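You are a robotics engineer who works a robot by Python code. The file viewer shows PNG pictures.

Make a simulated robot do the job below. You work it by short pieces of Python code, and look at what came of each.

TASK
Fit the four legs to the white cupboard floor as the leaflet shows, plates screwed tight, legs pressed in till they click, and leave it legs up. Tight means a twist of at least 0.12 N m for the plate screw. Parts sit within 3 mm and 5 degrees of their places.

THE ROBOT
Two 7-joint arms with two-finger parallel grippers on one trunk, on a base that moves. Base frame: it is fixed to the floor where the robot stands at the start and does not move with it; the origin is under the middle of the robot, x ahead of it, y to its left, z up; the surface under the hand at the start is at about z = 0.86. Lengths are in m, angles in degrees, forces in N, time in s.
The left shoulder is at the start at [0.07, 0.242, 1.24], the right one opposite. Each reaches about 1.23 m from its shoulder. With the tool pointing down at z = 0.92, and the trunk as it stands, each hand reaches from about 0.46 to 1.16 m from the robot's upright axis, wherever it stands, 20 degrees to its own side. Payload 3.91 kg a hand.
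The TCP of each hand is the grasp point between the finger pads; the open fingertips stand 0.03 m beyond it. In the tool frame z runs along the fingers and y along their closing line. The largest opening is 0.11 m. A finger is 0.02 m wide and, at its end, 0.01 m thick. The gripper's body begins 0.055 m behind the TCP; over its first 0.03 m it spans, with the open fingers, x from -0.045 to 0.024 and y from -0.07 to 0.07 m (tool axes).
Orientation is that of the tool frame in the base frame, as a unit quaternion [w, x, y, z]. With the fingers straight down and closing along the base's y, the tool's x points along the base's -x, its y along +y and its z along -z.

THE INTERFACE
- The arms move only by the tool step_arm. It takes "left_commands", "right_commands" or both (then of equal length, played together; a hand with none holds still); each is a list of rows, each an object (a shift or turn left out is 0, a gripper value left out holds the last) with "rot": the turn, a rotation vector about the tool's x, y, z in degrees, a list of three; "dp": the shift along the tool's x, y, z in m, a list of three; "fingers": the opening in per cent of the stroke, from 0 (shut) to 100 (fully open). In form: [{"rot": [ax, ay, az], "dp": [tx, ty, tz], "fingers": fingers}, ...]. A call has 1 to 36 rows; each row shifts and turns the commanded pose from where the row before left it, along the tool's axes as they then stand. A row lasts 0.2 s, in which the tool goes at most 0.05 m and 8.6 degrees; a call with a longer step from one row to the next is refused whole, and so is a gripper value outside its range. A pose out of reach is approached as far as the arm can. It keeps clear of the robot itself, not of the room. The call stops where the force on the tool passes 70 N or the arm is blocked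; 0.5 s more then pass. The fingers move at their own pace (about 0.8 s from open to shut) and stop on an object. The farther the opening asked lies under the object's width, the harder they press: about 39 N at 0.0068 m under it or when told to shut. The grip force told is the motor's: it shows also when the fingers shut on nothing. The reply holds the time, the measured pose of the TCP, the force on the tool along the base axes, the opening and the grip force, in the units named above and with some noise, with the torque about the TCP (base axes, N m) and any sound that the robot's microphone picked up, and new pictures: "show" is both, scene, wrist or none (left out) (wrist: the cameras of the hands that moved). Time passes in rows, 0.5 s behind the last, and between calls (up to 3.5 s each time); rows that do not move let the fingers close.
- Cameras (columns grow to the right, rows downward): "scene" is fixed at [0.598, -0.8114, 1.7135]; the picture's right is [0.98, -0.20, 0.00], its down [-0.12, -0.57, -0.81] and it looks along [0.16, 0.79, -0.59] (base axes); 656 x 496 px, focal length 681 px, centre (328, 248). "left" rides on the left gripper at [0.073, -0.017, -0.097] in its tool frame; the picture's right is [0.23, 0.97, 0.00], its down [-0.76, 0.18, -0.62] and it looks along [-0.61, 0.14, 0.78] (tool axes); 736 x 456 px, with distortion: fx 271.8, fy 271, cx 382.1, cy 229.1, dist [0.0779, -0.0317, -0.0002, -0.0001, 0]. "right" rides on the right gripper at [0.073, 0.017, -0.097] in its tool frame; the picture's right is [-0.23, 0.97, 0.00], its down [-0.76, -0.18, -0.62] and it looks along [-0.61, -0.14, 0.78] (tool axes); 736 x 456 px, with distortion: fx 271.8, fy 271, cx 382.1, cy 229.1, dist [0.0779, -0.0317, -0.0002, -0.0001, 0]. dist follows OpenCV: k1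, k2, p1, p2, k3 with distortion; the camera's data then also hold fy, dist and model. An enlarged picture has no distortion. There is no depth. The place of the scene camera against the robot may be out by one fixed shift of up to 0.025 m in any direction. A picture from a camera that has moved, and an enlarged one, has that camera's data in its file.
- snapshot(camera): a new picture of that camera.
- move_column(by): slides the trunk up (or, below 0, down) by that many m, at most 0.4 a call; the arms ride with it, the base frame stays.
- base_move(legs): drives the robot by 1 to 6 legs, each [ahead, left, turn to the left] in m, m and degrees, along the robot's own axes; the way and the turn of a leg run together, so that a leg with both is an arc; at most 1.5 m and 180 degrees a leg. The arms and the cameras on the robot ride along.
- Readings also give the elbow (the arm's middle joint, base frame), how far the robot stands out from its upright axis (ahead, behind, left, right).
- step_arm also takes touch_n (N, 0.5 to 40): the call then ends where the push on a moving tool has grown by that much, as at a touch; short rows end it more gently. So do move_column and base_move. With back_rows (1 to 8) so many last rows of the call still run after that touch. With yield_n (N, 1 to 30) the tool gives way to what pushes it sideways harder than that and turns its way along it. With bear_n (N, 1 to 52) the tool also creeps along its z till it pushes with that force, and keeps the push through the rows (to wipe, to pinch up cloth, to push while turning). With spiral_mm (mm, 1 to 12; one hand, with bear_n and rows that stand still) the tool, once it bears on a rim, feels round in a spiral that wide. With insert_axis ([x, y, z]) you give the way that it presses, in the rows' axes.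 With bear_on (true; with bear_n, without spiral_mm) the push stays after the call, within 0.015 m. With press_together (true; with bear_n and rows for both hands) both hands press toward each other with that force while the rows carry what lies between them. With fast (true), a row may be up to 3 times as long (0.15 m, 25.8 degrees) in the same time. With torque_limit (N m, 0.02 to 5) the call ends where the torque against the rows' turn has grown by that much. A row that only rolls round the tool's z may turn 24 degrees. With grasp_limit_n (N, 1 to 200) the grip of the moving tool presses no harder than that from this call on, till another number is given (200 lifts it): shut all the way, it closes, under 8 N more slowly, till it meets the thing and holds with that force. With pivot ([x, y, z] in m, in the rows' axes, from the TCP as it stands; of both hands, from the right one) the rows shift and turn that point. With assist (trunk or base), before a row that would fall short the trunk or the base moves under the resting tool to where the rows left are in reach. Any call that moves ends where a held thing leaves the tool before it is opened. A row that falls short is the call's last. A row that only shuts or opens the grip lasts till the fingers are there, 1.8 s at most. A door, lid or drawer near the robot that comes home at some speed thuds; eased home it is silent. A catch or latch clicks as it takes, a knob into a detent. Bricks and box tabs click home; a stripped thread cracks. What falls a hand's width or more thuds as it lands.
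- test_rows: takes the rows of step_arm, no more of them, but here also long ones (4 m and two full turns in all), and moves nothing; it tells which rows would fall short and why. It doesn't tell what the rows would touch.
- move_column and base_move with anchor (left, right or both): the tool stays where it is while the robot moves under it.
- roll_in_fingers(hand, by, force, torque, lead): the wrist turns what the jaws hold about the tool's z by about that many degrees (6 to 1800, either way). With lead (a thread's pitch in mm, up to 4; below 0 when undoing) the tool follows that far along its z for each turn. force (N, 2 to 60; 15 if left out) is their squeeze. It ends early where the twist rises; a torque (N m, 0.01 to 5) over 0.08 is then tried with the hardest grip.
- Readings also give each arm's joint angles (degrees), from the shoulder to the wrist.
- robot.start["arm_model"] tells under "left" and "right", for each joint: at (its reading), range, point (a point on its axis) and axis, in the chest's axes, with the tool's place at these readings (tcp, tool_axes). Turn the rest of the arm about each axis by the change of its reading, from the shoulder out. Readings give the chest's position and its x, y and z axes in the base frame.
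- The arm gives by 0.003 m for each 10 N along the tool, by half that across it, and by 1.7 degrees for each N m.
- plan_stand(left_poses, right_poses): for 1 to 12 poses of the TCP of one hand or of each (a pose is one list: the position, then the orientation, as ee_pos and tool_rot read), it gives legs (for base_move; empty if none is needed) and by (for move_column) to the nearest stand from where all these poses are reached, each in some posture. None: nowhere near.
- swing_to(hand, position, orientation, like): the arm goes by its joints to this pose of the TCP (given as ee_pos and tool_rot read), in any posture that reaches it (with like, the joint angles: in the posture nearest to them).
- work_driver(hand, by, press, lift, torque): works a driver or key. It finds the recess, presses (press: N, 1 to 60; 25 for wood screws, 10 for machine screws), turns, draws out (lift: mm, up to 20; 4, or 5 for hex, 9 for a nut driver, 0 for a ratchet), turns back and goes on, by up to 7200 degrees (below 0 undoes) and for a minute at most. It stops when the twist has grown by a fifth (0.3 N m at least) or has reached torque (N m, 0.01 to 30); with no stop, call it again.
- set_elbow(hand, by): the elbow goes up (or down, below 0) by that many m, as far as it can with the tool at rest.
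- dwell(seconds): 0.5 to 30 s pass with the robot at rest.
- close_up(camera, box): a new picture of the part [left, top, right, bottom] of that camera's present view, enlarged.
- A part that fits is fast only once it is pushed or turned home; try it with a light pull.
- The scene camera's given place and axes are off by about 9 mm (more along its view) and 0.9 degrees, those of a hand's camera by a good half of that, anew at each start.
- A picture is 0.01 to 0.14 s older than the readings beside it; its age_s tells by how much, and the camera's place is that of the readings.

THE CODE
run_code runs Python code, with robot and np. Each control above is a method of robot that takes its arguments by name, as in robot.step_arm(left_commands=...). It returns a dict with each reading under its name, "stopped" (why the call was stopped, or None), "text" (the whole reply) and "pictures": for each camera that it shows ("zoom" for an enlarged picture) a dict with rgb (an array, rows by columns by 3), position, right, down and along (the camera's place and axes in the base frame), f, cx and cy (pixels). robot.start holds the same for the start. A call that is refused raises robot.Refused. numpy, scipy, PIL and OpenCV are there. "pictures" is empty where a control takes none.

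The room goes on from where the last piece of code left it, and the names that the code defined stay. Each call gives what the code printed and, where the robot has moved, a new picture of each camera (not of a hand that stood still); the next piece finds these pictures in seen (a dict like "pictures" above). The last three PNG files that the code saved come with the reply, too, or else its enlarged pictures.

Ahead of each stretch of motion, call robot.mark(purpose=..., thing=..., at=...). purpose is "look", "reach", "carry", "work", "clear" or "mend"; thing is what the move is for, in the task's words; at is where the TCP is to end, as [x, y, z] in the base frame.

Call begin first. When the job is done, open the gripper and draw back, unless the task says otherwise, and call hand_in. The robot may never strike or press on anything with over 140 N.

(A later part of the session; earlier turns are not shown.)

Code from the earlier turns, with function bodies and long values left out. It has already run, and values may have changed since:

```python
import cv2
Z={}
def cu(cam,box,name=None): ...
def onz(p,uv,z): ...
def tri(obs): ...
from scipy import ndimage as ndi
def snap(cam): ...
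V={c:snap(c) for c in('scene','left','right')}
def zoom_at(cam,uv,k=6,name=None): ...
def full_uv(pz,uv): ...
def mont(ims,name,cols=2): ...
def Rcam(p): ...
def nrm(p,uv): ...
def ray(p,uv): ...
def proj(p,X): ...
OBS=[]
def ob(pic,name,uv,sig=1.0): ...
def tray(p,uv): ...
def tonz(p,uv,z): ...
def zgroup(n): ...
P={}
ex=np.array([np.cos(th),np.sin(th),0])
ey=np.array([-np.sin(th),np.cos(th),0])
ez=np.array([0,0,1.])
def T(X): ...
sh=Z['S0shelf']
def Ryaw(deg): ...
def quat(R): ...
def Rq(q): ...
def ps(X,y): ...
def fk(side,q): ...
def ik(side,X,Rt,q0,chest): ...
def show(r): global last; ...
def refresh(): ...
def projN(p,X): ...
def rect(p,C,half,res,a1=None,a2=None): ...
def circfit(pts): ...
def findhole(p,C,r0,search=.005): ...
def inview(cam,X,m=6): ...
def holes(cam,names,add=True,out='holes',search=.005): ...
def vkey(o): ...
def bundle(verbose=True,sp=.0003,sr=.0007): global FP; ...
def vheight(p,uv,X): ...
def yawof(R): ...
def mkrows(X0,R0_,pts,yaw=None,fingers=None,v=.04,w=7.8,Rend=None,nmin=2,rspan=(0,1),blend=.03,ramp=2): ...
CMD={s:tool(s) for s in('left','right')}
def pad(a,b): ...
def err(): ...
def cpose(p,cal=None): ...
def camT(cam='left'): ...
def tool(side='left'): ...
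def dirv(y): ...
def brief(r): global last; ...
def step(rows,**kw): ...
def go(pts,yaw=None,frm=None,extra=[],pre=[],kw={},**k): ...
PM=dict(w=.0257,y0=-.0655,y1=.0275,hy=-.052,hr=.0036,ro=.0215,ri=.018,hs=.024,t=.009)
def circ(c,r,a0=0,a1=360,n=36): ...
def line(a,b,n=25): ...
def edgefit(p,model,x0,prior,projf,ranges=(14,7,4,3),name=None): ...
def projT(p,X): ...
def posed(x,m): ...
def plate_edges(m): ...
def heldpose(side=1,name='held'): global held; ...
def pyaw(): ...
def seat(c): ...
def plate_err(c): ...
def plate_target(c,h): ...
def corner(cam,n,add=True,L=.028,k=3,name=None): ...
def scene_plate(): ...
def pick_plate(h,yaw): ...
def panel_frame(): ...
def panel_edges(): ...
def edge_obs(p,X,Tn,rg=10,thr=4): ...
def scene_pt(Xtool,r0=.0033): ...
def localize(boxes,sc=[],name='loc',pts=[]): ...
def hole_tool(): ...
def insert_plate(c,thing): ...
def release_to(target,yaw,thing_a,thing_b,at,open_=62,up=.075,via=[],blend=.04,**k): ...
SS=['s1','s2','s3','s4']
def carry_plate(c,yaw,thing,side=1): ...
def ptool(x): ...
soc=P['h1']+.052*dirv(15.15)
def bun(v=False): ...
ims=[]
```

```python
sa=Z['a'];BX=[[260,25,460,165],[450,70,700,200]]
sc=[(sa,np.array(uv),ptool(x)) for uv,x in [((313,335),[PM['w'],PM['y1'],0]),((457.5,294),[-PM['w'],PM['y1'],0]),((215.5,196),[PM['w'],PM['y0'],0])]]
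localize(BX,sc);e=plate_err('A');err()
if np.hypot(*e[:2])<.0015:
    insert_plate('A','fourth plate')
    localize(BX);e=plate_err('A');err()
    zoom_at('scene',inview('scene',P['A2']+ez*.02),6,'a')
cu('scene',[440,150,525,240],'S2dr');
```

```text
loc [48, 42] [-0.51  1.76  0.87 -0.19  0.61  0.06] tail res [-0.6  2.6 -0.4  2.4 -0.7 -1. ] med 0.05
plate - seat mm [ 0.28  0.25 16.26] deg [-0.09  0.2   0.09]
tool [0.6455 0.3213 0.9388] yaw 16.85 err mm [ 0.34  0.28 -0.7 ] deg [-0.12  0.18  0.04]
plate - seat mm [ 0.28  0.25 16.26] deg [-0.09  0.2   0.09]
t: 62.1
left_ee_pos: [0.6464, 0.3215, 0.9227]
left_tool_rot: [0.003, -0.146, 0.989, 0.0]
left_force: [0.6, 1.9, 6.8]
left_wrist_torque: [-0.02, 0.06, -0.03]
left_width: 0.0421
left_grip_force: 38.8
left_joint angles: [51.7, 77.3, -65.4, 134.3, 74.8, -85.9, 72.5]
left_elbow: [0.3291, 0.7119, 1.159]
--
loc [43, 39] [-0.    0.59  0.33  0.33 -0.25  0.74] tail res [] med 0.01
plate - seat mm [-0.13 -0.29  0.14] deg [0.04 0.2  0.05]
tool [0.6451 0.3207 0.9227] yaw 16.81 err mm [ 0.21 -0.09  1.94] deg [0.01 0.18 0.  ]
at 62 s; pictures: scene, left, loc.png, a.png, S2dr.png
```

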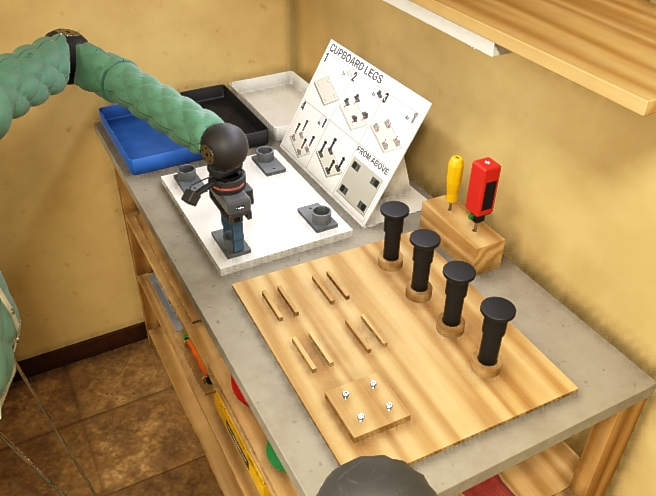

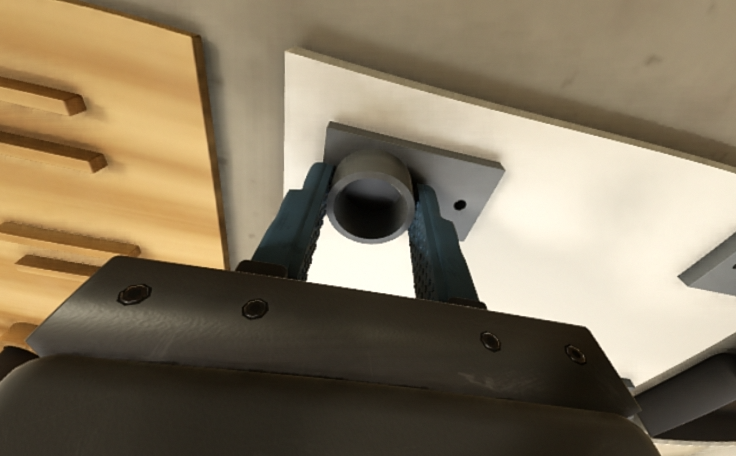

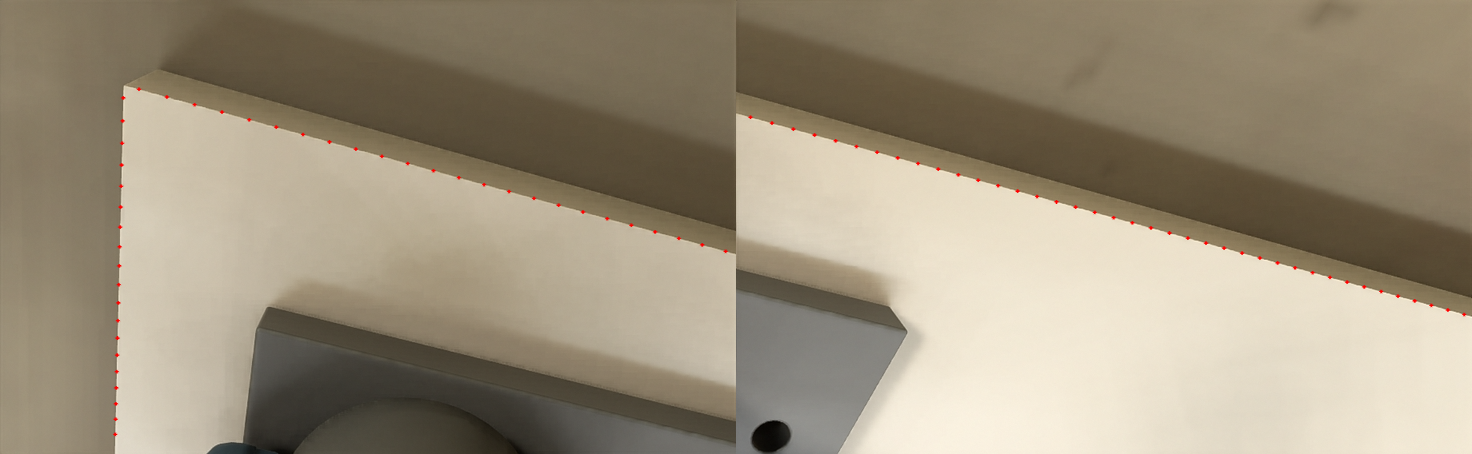

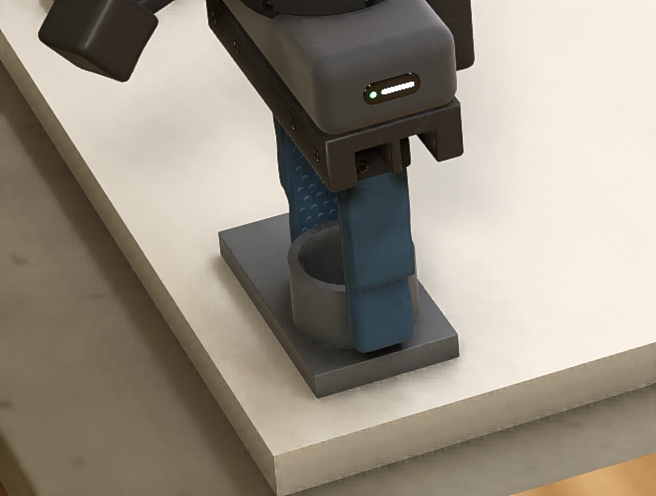

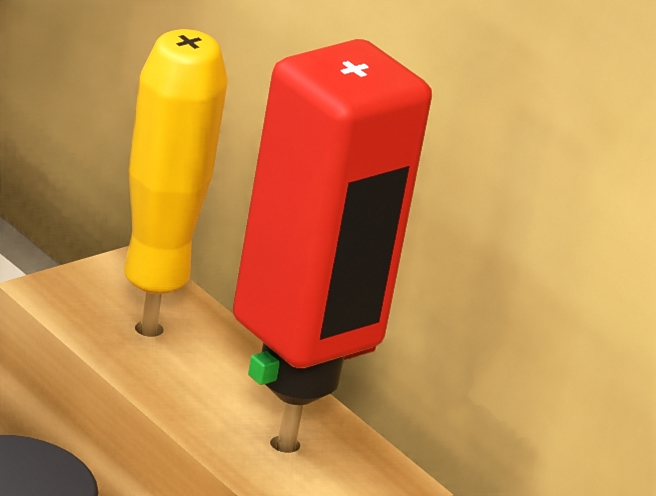

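```python
corner('left','cA')
ob('R1leg2','yhole',(632,286),2);ob('R1leg2','ehole',(460,334),2);ob('S2dr','ehole',(285,444),2)
ob('R1leg4','g4',(418,362),4);ob('S0legs','g4',(450,298),2);ob('R1leg2','g2',(513,238),3);ob('S0legs','g2',(265,121),2);ob('S0legs','g1',(187,48),2);ob('S0legs','g3',(351,204),2);ob('R0leg','g1',(525,204),3)
bun()
p=Z['S2dr'];E=P['ehole'];print(E,T(E),P['yhole'],T(P['yhole']))
zt=vheight(p,(354,69),E);print('top',onz(p,(354,69),zt))
print('top corners',[T(onz(p,c,zt-.003))-T(E) for c in[(272,64),(362,37),(433,89),(342,119)]])
side=E-ey*.019
print('pad top',vheight(p,(379,174),side),'pad bottom',vheight(p,(351,331),side),'body bottom',vheight(p,(345,356),side),'nose',vheight(p,(294,396),E),'bar',vheight(p,(259,369),E-ex*.022))
for n in('g1','g2','g3','g4'): print(n,P[n],T(P[n]))
S=V['scene']
for uv in [(655,396),(505,258),(420,190)]: print('table',T(onz(S,uv,.86)))
sr=dict(seen['right'],cam='right') if 'right' in seen else V['right']
print('wall foot',T(onz(V['right'],(400,218),0)),T(onz(V['right'],(490,176),0)))
for z in (1.4,1.42,1.44):
    print(z,'front corner top',T(onz(sh,(638,225),z)),'front far',T(onz(sh,(138,0),z)),'back',T(onz(sh,(640,4),z)),'under',vheight(sh,(627,256),onz(sh,(638,225),z)))
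    c=onz(sh,(299,98),z-.02);print('  lamp',T(c),vheight(sh,(293,126),c))
```

```text
edges 50 of 50 median px 0.01 inl 1.0
left cA d mm [-0.22 -0.1 ] -0.01
rms 0.29 left cal [ 5.5452  0.6935 -0.5806 -0.3555 -2.2294 -5.8912] sd [0.38 1.12 1.52 1.24 1.25 1.3 ] FP [0.0097 0.0557 0.0293]
{'block': (np.float64(0.8827), np.float64(2.0)), 'board': (np.float64(0.8704), np.float64(2.5)), 'ehole': (np.float64(0.9295), np.float64(4.3)), 'legtop': (np.float64(1.0035), np.float64(2.6)), 'panel': (np.float64(0.8785), np.float64(1.9)), 'plate': (np.float64(0.8903), np.float64(1.9)), 'screw': (np.float64(0.8934), np.float64(1.9)), 'table': (np.float64(0.86), np.float64(6.0)), 'yhole': (np.float64(0.9294), np.float64(3.5)), 'ytop': (np.float64(1.056), np.float64(2.8))}
[1.1227 0.2252 0.9295] [ 1.1413 -0.093   0.9295] [1.0997 0.3071 0.9294] [ 1.1417 -0.008   0.9294]
top [1.1241 0.2245 1.0858]
top corners [array([-0.0182,  0.0183,  0.1533]), array([0.0216, 0.0197, 0.1533]), array([ 0.0205, -0.02  ,  0.1533]), array([-0.0199, -0.0224,  0.1533])]
pad top 1.0547762155595484 pad bottom 0.9906231362784589 body bottom 0.9799500254101564 nose 0.950727981662734 bar 0.9695781848677846
g1 [0.9494 0.2245 1.0035] [ 0.9745 -0.0459  1.0035]
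g2 [0.9763 0.1233 1.0035] [ 0.9725 -0.1506  1.0035]
g3 [1.0047 0.0221 1.0035] [ 0.9719 -0.2557  1.0035]
g4 [ 1.0322 -0.0797  1.0035] [ 0.9703 -0.3611  1.0035]
table [ 1.1862 -0.5321  0.86  ]
table [ 1.2063 -0.1258  0.86  ]
table [1.197  0.1772 0.86  ]
wall foot [ 1.2433 -1.0502  0.    ] [ 1.2267 -0.5602  0.    ]
1.4 front corner top [ 0.9957 -0.4898  1.4   ] front far [ 0.976  -0.0721  1.4   ] back [ 1.2883 -0.2295  1.4   ] under 1.3829973901351231
  lamp [ 0.9937 -0.2303  1.38  ] 1.3617397165420697
1.42 front corner top [ 0.9551 -0.5189  1.42  ] front far [ 0.9366 -0.1276  1.42  ] back [ 1.2291 -0.275   1.42  ] under 1.4040738474036372
  lamp [ 0.9556 -0.273   1.4   ] 1.382826963727358
1.44 front corner top [ 0.9145 -0.5479  1.44  ] front far [ 0.8973 -0.1831  1.44  ] back [ 1.17   -0.3206  1.44  ] under 1.425150304672151
  lamp [ 0.9175 -0.3158  1.42  ] 1.403914210912646
at 62 s; pictures: 322_zoom.png
```

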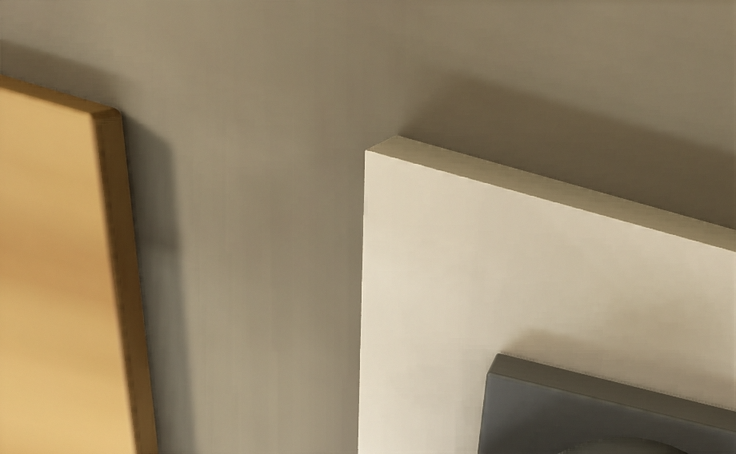

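```python
def W(x,y,z): return x*ex+y*ey+z*ez
release_to(W(1.075,-.093,1.08),15.5,'fourth plate','electric driver',[E[0],E[1],1.037],open_=60,up=.09,via=[W(.89,-.02,1.08)],blend=.06)
refresh();err()
cu('left',[250,110,520,330],'L3dr');cu('scene',[410,90,540,240],'S3dr');
```

```text
t: 63.3
left_ee_pos: [0.645, 0.3219, 0.9223]
left_tool_rot: [0.002, -0.146, 0.989, 0.0]
left_force: [-0.1, -0.3, -0.7]
left_wrist_torque: [-0.02, 0.05, 0.02]
left_width: 0.0659
left_grip_force: 0.0
left_joint angles: [51.6, 77.2, -65.4, 134.2, 74.7, -85.9, 72.6]
left_elbow: [0.329, 0.714, 1.1574]
--
t: 66.8
left_ee_pos: [1.0587, 0.2074, 1.0808]
left_tool_rot: [-0.003, -0.138, 0.99, 0.0]
left_force: [-1.0, 0.2, -1.3]
left_wrist_torque: [0.0, 0.05, 0.02]
left_width: 0.0659
left_grip_force: 0.1
left_joint angles: [79.3, 36.8, -67.9, 79.0, 78.4, -103.2, 54.9]
left_elbow: [0.6494, 0.492, 1.1687]
--
tool [1.0583 0.2064 1.0802] yaw 15.85 err mm [-0.66 -0.54  0.16] deg [-0.01  0.2   0.35]
at 67 s; pictures: scene, left, L3dr.png, S3dr.png
```

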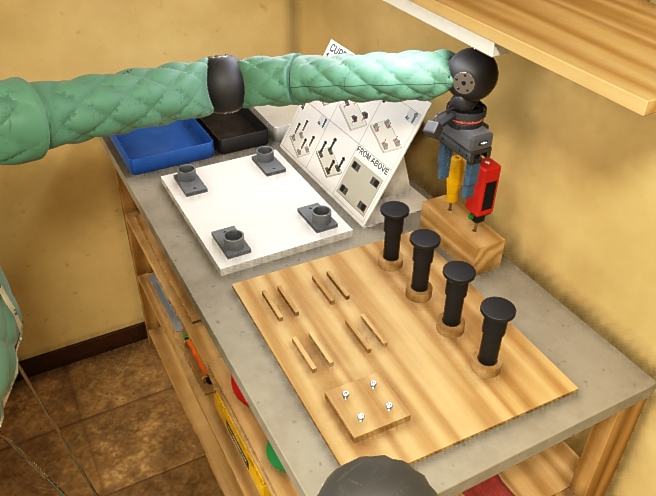

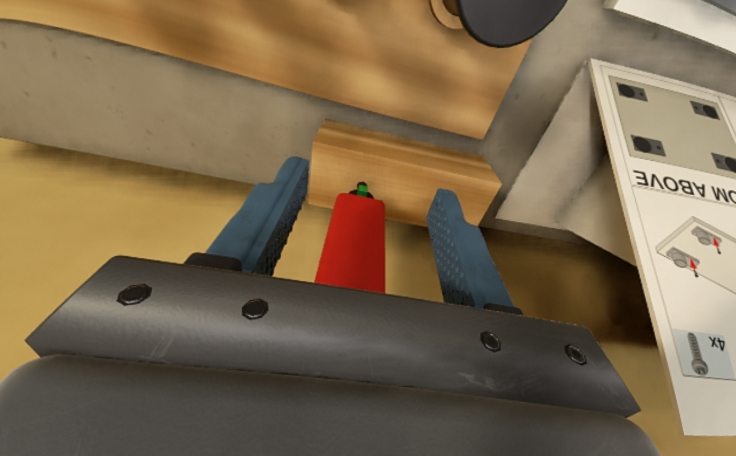

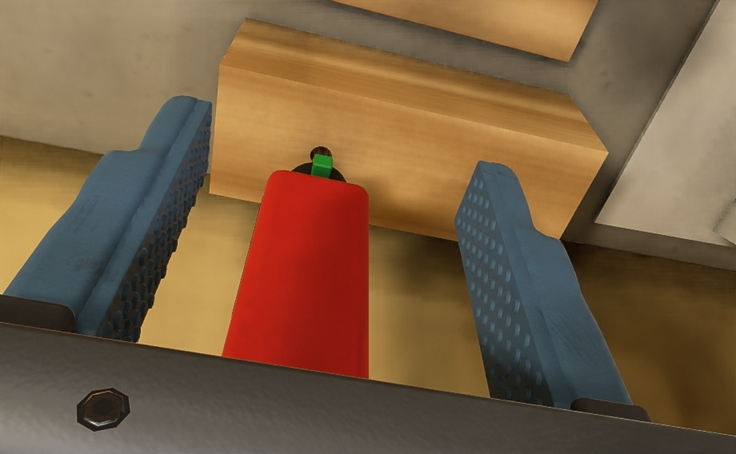

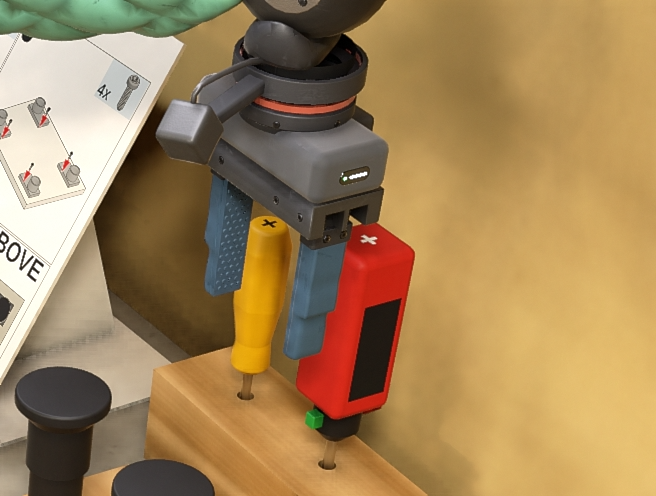

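```python
zoom_at('left',(361,200),6,'L3dz')
L,S3=Z['L3dr'],Z['S2dr']
print('hole',tri([(L,(321,155.5)),(S3,(285,444))]))
for a,b in [((219,64),(367,359)),((607,153),(188,203))]: print('block',tri([(L,a),(Z['S0dr'],b)]))
c1,c2=onz(L,(219,64),.93),onz(L,(607,153),.93);d=c2-c1;print('block yaw',np.degrees(np.arctan2(-d[0],d[1])))
X,R=tool()
im=Z['S3dr']['rgb'].copy()
for sx in(1,-1):
    for sy in(1,-1):
        u=projN(Z['S3dr'],X+R@np.array([.01*sx,.033*sy,.03]));cv2.circle(im,(int(u[0]),int(u[1])),2,(0,255,0),-1)
im2=L['rgb'].copy();uy=dirv(15.5);ux=np.cross(uy,ez)
for sx in(1,-1):
    for sy in(1,-1):
        for z in np.linspace(.98,1.086,12):
            for p,i in((Z['S3dr'],im),(L,im2)):
                u=projN(p,np.r_[E[:2],z]+ux*.02*sx+uy*.02*sy);cv2.circle(i,(int(u[0]),int(u[1])),1,(0,255,255),-1)
mont([im,im2],'a')
```

```text
hole (array([1.1223, 0.2243, 0.9301]), array([0.0001, 0.0001]))
block (array([1.1027, 0.1639, 0.9317]), array([0.0001, 0.0001]))
block (array([1.0518, 0.3463, 0.9308]), array([0.0001, 0.0001]))
block yaw 15.687055560339468
at 67 s; pictures: L3dz.png, a.png
```

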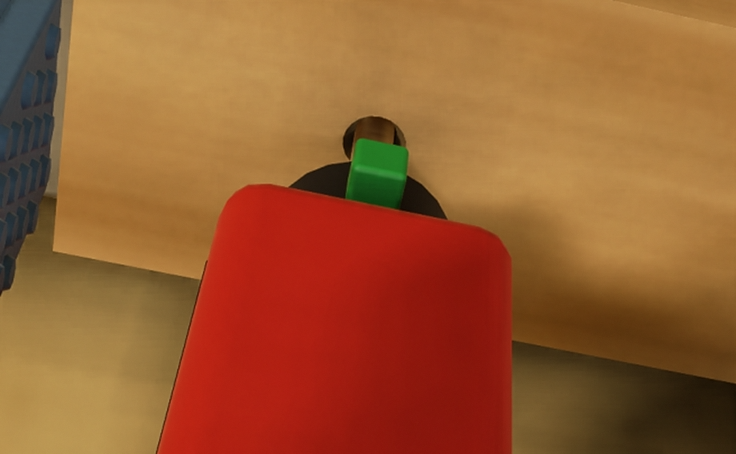

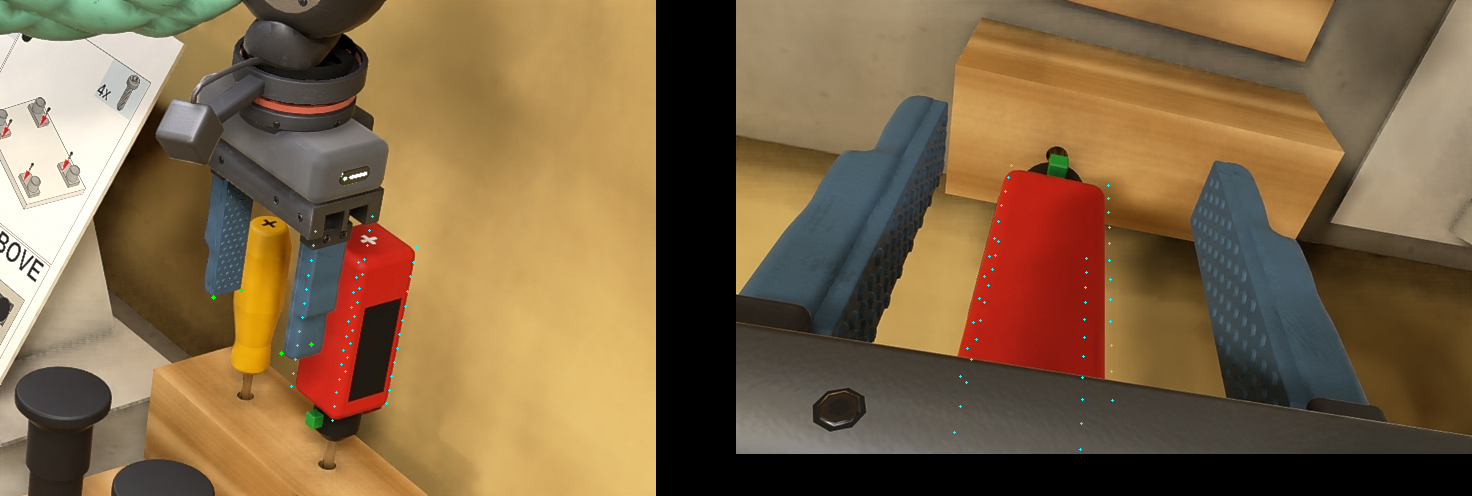

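```python
G=np.array([1.1236,.2240,1.037]);print(T(G))
go([G-ex*.012+ez*.02,G],15.5,v=.02,blend=.02,extra=[{},{'fingers':0}])
GRIPD=CMD['left'];refresh();err();cu('scene',[430,130,540,245],'S4dr')
if .034<last['left_width']<.044 and not last['stopped']:
    robot.mark(purpose='carry',thing='electric driver',at=[float(P['s2'][0]),float(P['s2'][1]),1.05])
    go([G+ez*.072],v=.02)
    refresh();err();cu('scene',[440,150,530,245],'S5dr');cu('left',[260,60,500,300],'L5dr')
```

```text
[ 1.1418 -0.0944  1.037 ]
t: 69.5
left_ee_pos: [1.1254, 0.2259, 1.0376]
left_tool_rot: [-0.003, -0.137, 0.991, 0.001]
left_force: [-0.5, 0.4, 0.5]
left_mean force: [-0.41, -0.17, 0.42]
left_wrist_torque: [-0.03, 0.08, 0.03]
left_width: 0.0418
left_grip_force: 38.4
left_joint angles: [78.8, 31.7, -68.8, 65.3, 74.8, -99.4, 46.2]
left_elbow: [0.6712, 0.4471, 1.1612]
--
tool [1.1221 0.2236 1.037 ] yaw 15.75 err mm [-1.5  -0.44 -0.03] deg [0.11 0.26 0.25]
t: 71.5
left_ee_pos: [1.1239, 0.2248, 1.1091]
left_tool_rot: [0.0, -0.136, 0.991, 0.0]
left_force: [0.4, 0.4, -3.7]
left_wrist_torque: [0.01, -0.02, -0.01]
left_width: 0.0418
left_grip_force: 39.1
left_joint angles: [82.9, 31.5, -67.8, 65.3, 76.3, -103.7, 46.6]
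left_elbow: [0.6773, 0.4462, 1.1974]
--
tool [1.1224 0.224  1.1075] yaw 15.7 err mm [-1.16 -0.02 -1.47] deg [0.04 0.08 0.2 ]
at 72 s; pictures: scene, left, S4dr.png, S5dr.png, L5dr.png
```

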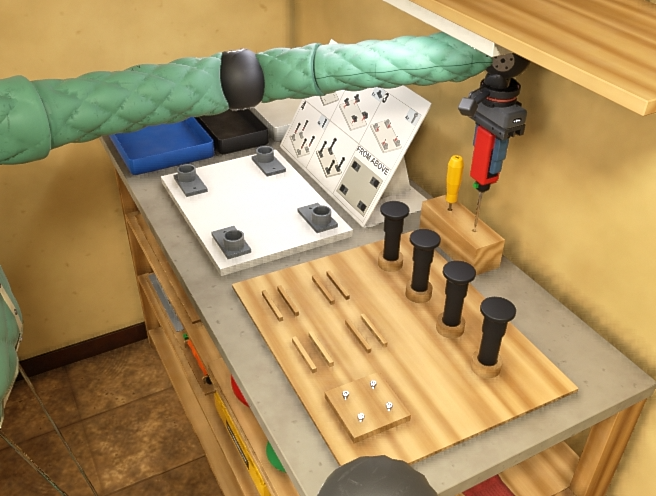

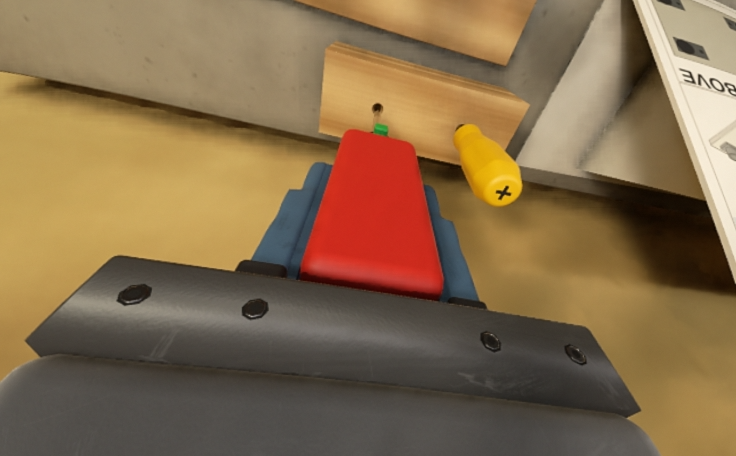

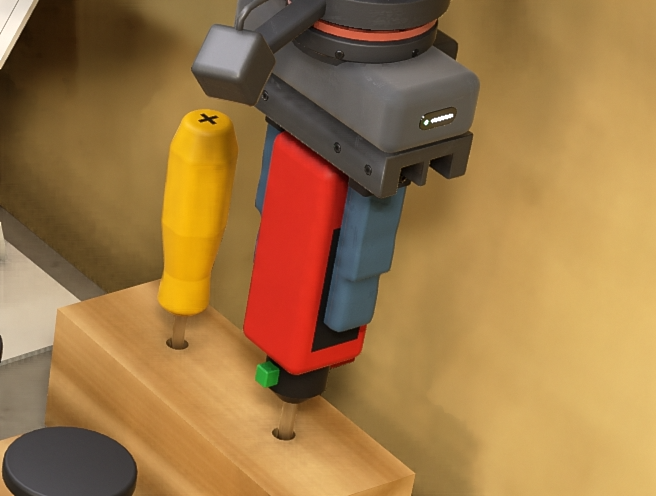

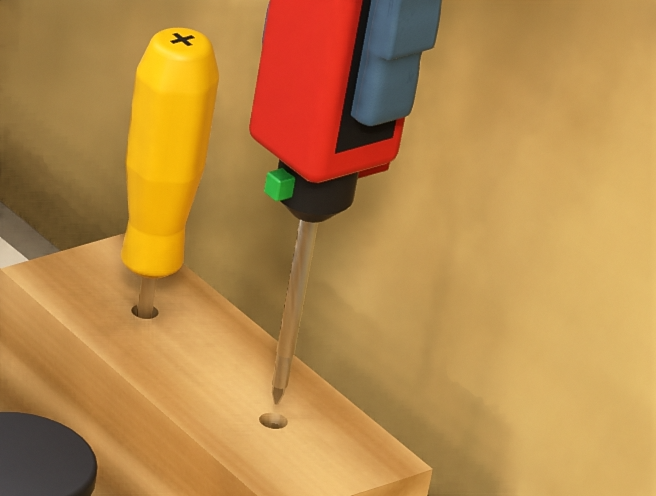

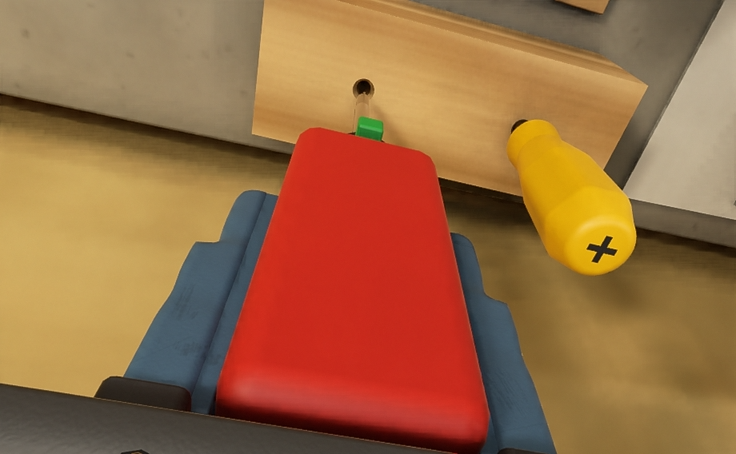

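```python
p=zoom_at('left',(378,115),6,'L5tip')
def crop(p,uv,h=50,k=4):
    u,v=int(round(uv[0])),int(round(uv[1]));im=np.pad(p['rgb'],((h,h),(h,h),(0,0)))[v:v+2*h,u:u+2*h]
    print('crop origin',u-h,v-h,'scale',k);return cv2.resize(im,None,fx=k,fy=k,interpolation=cv2.INTER_CUBIC)
mont([crop(p,(366,205),60),crop(Z['S5dr'],(276,405),60)],'a')
```

```text
crop origin 306 145 scale 4
crop origin 216 345 scale 4
at 72 s; pictures: L5tip.png, a.png
```

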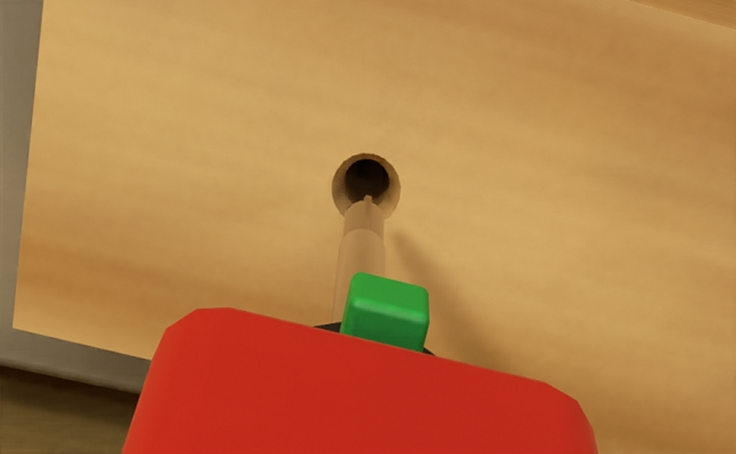

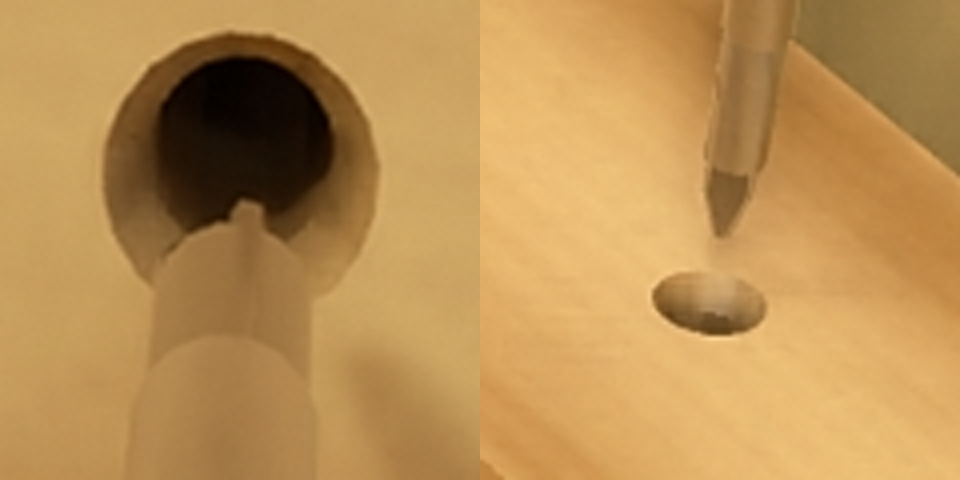

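```python
ob('L5tip','ehole',(366.1,187.1),1.5);ob('S5dr','ehole',(272.9,420.4),1);ob('L3dz','ehole',(374,141),2);ob('L5dr','ytop',(601.5,250),1);ob('S5dr','ytop',(181.5,40),1)
for n,a,b,c in [('e1',(219,64),(367,359),None),('e2',(607,153),(188,203),(647,87))]:
    ob('L3dr',n,a,1);ob('S0dr',n,b,1.5)
    if c: ob('L5dr',n,c,1)
bun();err()
tipw,e=tri([(Z['L5tip'],(367.1,196.4)),(Z['S5dr'],(275.9,403.6))]);X,R=tool();TIP=R.T@(tipw-X);print(tipw,e,TIP,'hole',P['ehole'],tipw-P['ehole'])
OUTD=CMD['left']
Rd=Ryaw(15.5);Xt=P['s2']+ez*.007-Rd@TIP
go([W(1.07,-.098,1.112),W(.88,-.098,1.11),Xt+ez*.03,Xt],15.5,blend=.045)
refresh();err()
def look_tip(C,name='a'):
    a=zoom_at('left',(378,110),6);b=zoom_at('scene',inview('scene',C+ez*.012),6);Z['lt'],Z['st']=a,b
    mont([a['rgb'],b['rgb']],name)
look_tip(P['s2'])
```

```text
rms 0.29 left cal [ 5.5317  0.6951 -0.5476 -0.4034 -2.2706 -5.9866] sd [0.37 1.12 1.51 1.23 1.23 1.28] FP [0.0097 0.0557 0.0293]
{'block': (np.float64(0.8827), np.float64(2.0)), 'board': (np.float64(0.8705), np.float64(2.5)), 'e1': (np.float64(0.9319), np.float64(2.3)), 'e2': (np.float64(0.9308), np.float64(2.6)), 'ehole': (np.float64(0.9309), np.float64(2.1)), 'legtop': (np.float64(1.0035), np.float64(2.5)), 'panel': (np.float64(0.8785), np.float64(1.9)), 'plate': (np.float64(0.8903), np.float64(1.9)), 'screw': (np.float64(0.8934), np.float64(1.9)), 'table': (np.float64(0.86), np.float64(6.0)), 'yhole': (np.float64(0.9294), np.float64(3.3)), 'ytop': (np.float64(1.056), np.float64(2.3))}
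tool [1.123  0.2241 1.1079] yaw 15.72 err mm [-0.62  0.14 -1.09] deg [0.04 0.03 0.22]
[1.1206 0.2232 0.939 ] [0.0004 0.0004] [ 0.0025 -0.0003  0.169 ] hole [1.1211 0.2235 0.9309] [-0.0005 -0.0002  0.008 ]
t: 75.0
left_ee_pos: [0.8351, -0.0955, 1.07]
left_tool_rot: [0.0, -0.136, 0.991, 0.0]
left_force: [0.0, 0.8, -3.0]
left_wrist_torque: [0.0, 0.03, 0.0]
left_width: 0.0418
left_grip_force: 38.9
left_joint angles: [84.8, 25.1, -80.9, 105.9, 87.1, -97.7, 96.0]
left_elbow: [0.7052, 0.3903, 1.1998]
--
tool [ 0.8337 -0.0958  1.0689] yaw 15.7 err mm [ 0.98  1.22 -0.41] deg [0.02 0.07 0.2 ]
at 75 s; pictures: scene, left, a.png
```

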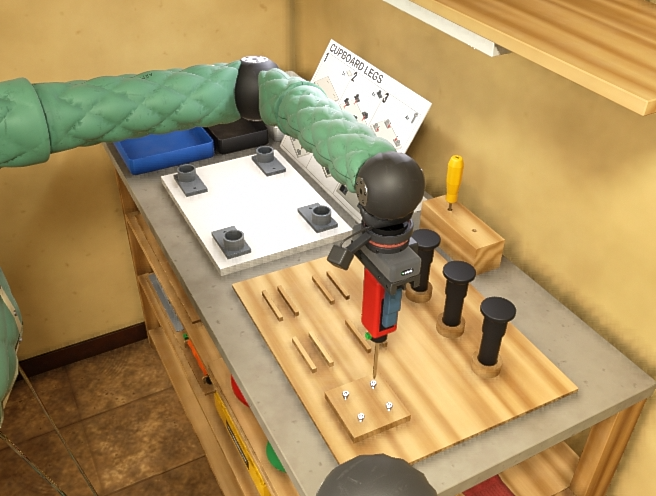

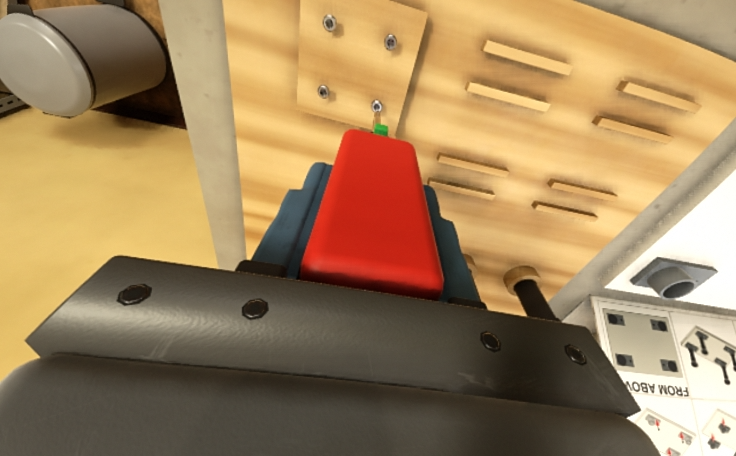

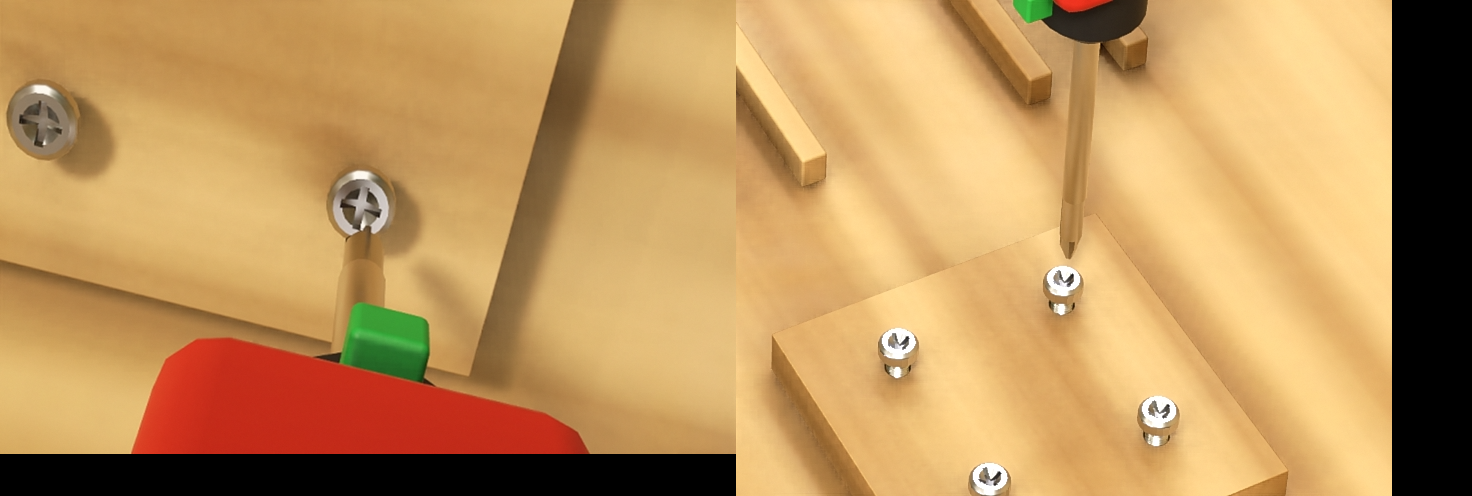

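```python
def rel(l_tip,l_tg,s_tip,s_tg):
    a,ea=tri([(Z['lt'],l_tip),(Z['st'],s_tip)]);b,eb=tri([(Z['lt'],l_tg),(Z['st'],s_tg)]);X,R=tool()
    print('tip-target mm',((a-b)*1000).round(2),'target',b,ea,eb,'tip in tool',R.T@(a-X));return a-b
d=rel((367.1,226.5),(361,208),(332.5,257.5),(328,279))
ob('lt','s2',(361,208),1.5);ob('lt','s3',(41,123),1.5)
import inspect
try: print(inspect.signature(robot.work_driver),robot.work_driver.__doc__)
except Exception as e: print(e)
```

```text
tip-target mm [0.81 1.39 6.55] target [ 0.8307 -0.0979  0.8929] [0.0005 0.0005] [0. 0.] tip in tool [ 0.0021 -0.0002  0.1695]
(**given) None
at 75 s; pictures: none, as the robot has not moved
```

```python
robot.mark(purpose='reach',thing='first plate screw',at=(CMD['left'][0]-d).tolist())
go([CMD['left'][0]-[d[0],d[1],.002]],nmin=1)
brief(robot.work_driver(hand='left',by=360,press=6,lift=20,torque=0.3))
refresh();err();look_tip(P['s2'])
```

```text
t: 75.5
left_ee_pos: [0.8341, -0.1005, 1.0682]
left_tool_rot: [0.0, -0.136, 0.991, 0.0]
left_force: [-0.6, -0.3, -3.0]
left_wrist_torque: [-0.04, -0.02, -0.04]
left_width: 0.0418
left_grip_force: 39.2
left_joint angles: [84.7, 24.9, -81.0, 106.0, 86.9, -97.7, 96.1]
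left_elbow: [0.7028, 0.3877, 1.1983]
--
t: 167.0
left_ee_pos: [0.831, -0.0996, 1.0634]
left_tool_rot: [0.002, 0.424, 0.905, -0.001]
left_force: [0.6, -0.7, -3.3]
left_wrist_torque: [-0.01, 0.05, 0.01]
left_width: 0.0418
left_grip_force: 39.2
left_joint angles: [82.9, 24.6, -79.4, 106.4, 85.3, -98.7, 30.3]
left_elbow: [0.7026, 0.3851, 1.1804]
turned: 0.0
stopped: the bit has found no recess
--
tool [ 0.8299 -0.1021  1.0628] yaw -50.5 err mm [-2.   -3.7  -4.53] deg [ -0.03  -0.33 -66.  ]
at 167 s; pictures: scene, left, a.png
```

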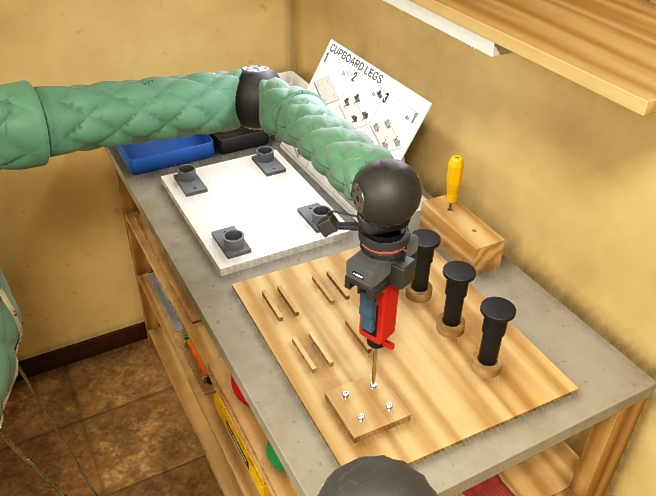

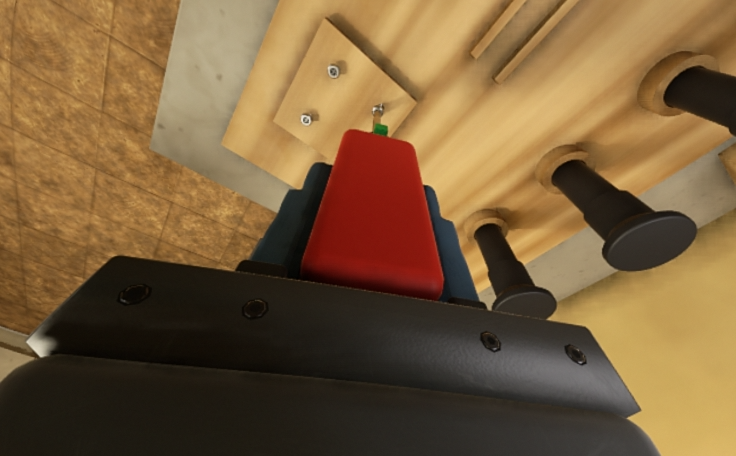

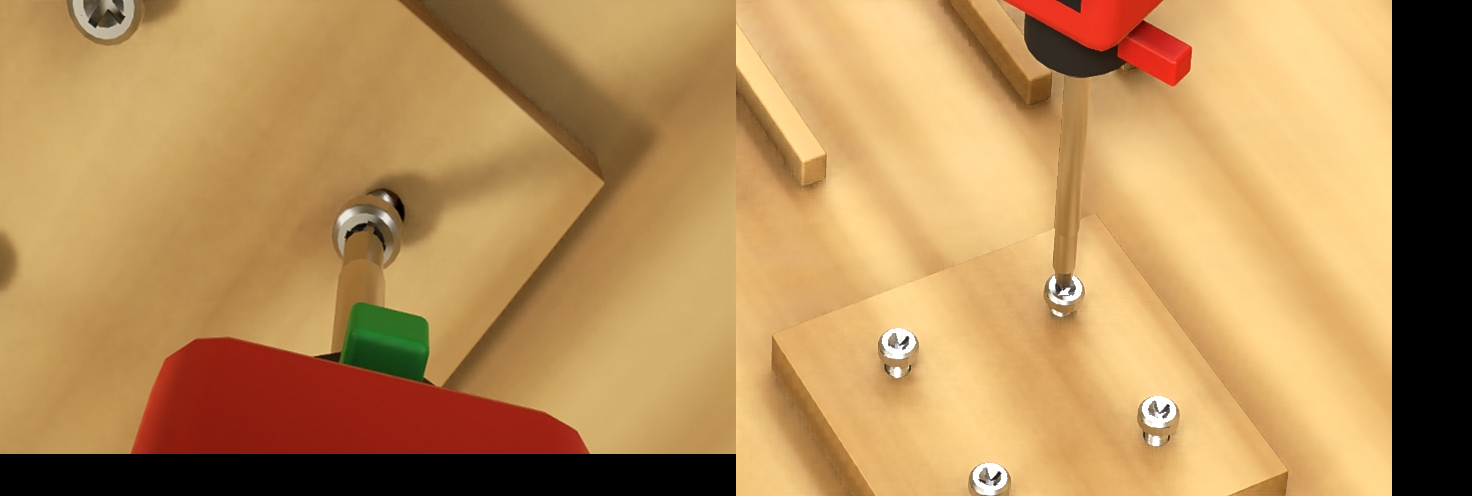

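```python
print(last['text'])
mont([crop(Z['lt'],(367,225),60),crop(Z['st'],(328,290),40,6)],'a')
cu('scene',[330,240,430,400],'b');cu('left',[260,60,500,300],'c');
```

```text
t: 167.0
left_ee_pos: [0.831, -0.0996, 1.0634]
left_tool_rot: [0.002, 0.424, 0.905, -0.001]
left_force: [0.6, -0.7, -3.3]
left_wrist_torque: [-0.01, 0.05, 0.01]
left_width: 0.0418
left_grip_force: 39.2
left_joint angles: [82.9, 24.6, -79.4, 106.4, 85.3, -98.7, 30.3]
left_elbow: [0.7026, 0.3851, 1.1804]
right_ee_pos: [0.691, -0.5725, 1.1074]
right_tool_rot: [-0.001, 0.0, 1.0, 0.0]
right_force: [0.0, -1.1, -0.5]
right_wrist_torque: [-0.01, 0.03, 0.0]
right_width: 0.1101
right_grip_force: 0.1
right_joint angles: [94.0, 87.7, -86.0, 123.8, -85.8, 96.3, -143.7]
right_elbow: [0.2589, -0.8313, 1.2455]
trunk travel left (down, up): [-0.684, 0.256]
robot x, y, heading: [0.1288, -0.0486, -0.1]
stands out: [0.759, 0.27, 0.51, 0.869]
chest position: [0.1408, -0.0547, 1.2388]
chest axes: [[1.0, 0.0005, -0.0084], [-0.0004, 1.0, 0.0037], [0.0084, -0.0037, 1.0]]
turned: 0.0
stopped: the bit has found no recess
crop origin 307 165 scale 4
crop origin 288 250 scale 6
at 167 s; pictures: a.png, b.png, c.png
```

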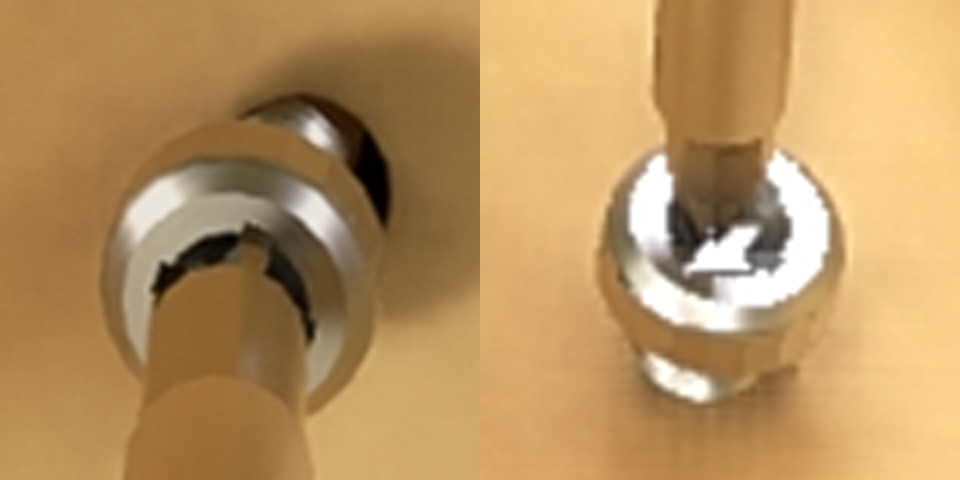

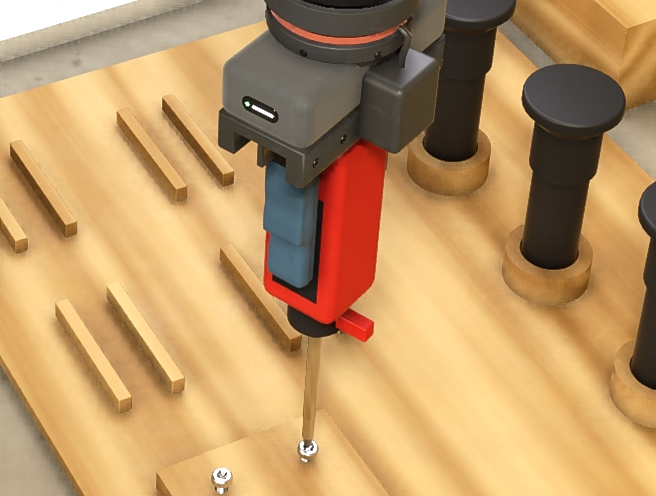

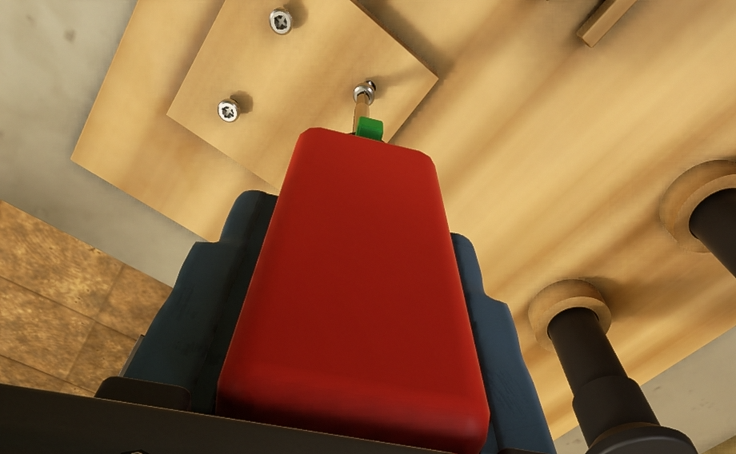

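```python
d=rel((367.1,226.5),(367,241),(328,290),(329.5,287))
tw,_=tri([(Z['lt'],(367.1,226.5)),(Z['st'],(328,290))]);print((tw-P['s2'])*1000)
def screw_obs(n,cam='left'):
    uv=inview(cam,P[n]);p=zoom_at(cam,uv,6)
    im,G=rect(p,P[n],.009,.0001);hsv=cv2.cvtColor(im,cv2.COLOR_RGB2HSV);m=(hsv[...,1]<70)|(hsv[...,2]<50)
    k=cv2.getStructuringElement(cv2.MORPH_ELLIPSE,(91,91)).astype(np.float32);s=cv2.filter2D(m.astype(np.float32),-1,k,borderType=cv2.BORDER_CONSTANT);i=np.unravel_index(ndi.gaussian_filter(s,3).argmax(),s.shape);C=G[i]
    x=edgefit(p,lambda x:circ(C+np.r_[x[:2],0],x[2],n=30),[0,0,.0043],np.array([.001,.001,.00003]),projN,ranges=(4,2.5))
    C=C+np.r_[x[:2],0];print(n,((C-P[n])*1000).round(2));screw_obs.ims.append(crop(dict(rgb=edgefit.im),projN(p,C),60,2));return p,projN(p,C),P[n]
screw_obs.ims=[]
pts=[screw_obs(n) for n in('s3','s4')];mont(screw_obs.ims,'a')
localize([],pts=pts);err()
d=rel((367.1,226.5),(367,241),(328,290),(329.5,287))
X,R=tool();print((X+R@np.array([.0021,-.0002,.1695])-P['s2'])*1000)
```

```text
tip-target mm [-0.64  0.86 -2.17] target [ 0.8302 -0.1019  0.8942] [0.0004 0.0004] [0.0002 0.0002] tip in tool [0.002  0.0003 0.1708]
[-0.8045 -2.9492 -1.3544]
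numpy/_core/fromnumeric.py:3860: RuntimeWarning: Mean of empty slice.
  return _methods._mean(a, axis=axis, dtype=dtype,
numpy/_core/_methods.py:144: RuntimeWarning: invalid value encountered in scalar divide
  ret = ret.dtype.type(ret / rcount)
code19:26: RuntimeWarning: Mean of empty slice.
  res=r.fun[:ok.sum()];print('edges',ok.sum(),'of',len(ok),'median px',np.median(abs(res)).round(2),'inl',(abs(res)<1.2).mean().round(2))
edges 0 of 30 median px nan inl nan
s3 [9. 9. 0.]
crop origin 380 176 scale 2
edges 29 of 30 median px 0.09 inl 0.97
s4 [ 0.12 -1.3   0.  ]
crop origin 303 173 scale 2
loc [] [ 1.04 -0.51 -0.59  1.06  0.43 -1.43] tail res [-61.2  -3.4  -0.    0.2] med 0.62
tool [ 0.8298 -0.1008  1.0629] yaw -50.42 err mm [-2.03 -2.31 -4.46] deg [ -0.06  -0.27 -65.92]
tip-target mm [-0.65  0.86 -2.17] target [ 0.8304 -0.1007  0.8929] [0.0005 0.0005] [0.0001 0.0001] tip in tool [0.0015 0.0005 0.1722]
[-1.4834 -1.7592 -0.0174]
at 167 s; pictures: a.png
```

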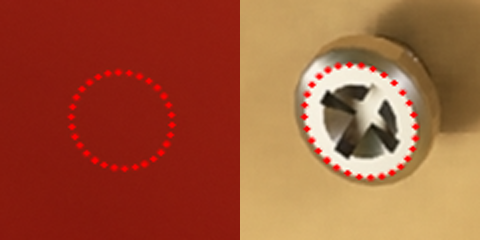

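```python
localize([],pts=[pts[1],screw_obs('s1')]);X,R=tool();TIP=np.array([.0021,-.0002,.1695]);d=X+R@TIP-P['s2'];print(d*1000)
CMD['left']=(X,R)
robot.mark(purpose='mend',thing='first plate screw',at=(X-d-ez*.003).tolist())
go([X-[d[0]*.6,0,.0015],X-[d[0],d[1],.0028],X-[d[0],d[1],.0055]],v=.001,blend=.0005,ramp=0,extra=[{},{},{}],kw=dict(touch_n=9))
refresh();err();look_tip(P['s2'],'b')
mont([crop(Z['lt'],(367,225),60),crop(Z['st'],(328,290),40,6)],'a')
```

```text
edges 30 of 30 median px 0.1 inl 1.0
s1 [-0.03  0.08  0.  ]
crop origin 308 163 scale 2
loc [] [ 1.02 -0.42 -0.63  0.98  0.34 -1.16] tail res [ 0.1 -0.2 -0.1  0. ] med 0.47
[-1.441  -1.8085  0.0774]
t: 169.2
left_ee_pos: [0.832, -0.0983, 1.0601]
left_tool_rot: [0.001, 0.425, 0.905, -0.001]
left_force: [-0.1, -0.1, 2.7]
left_mean force: [-0.28, -0.06, 3.43]
left_wrist_torque: [-0.05, 0.04, 0.03]
left_width: 0.0418
left_grip_force: 38.6
left_joint angles: [82.7, 24.8, -79.4, 106.1, 85.1, -98.5, 29.9]
left_elbow: [0.7036, 0.3848, 1.1814]
--
tool [ 0.8312 -0.0992  1.0608] yaw -50.37 err mm [-0.06 -0.17  3.29] deg [-0.05  0.01  0.07]
crop origin 307 165 scale 4
crop origin 288 250 scale 6
at 170 s; pictures: scene, b.png, a.png
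```

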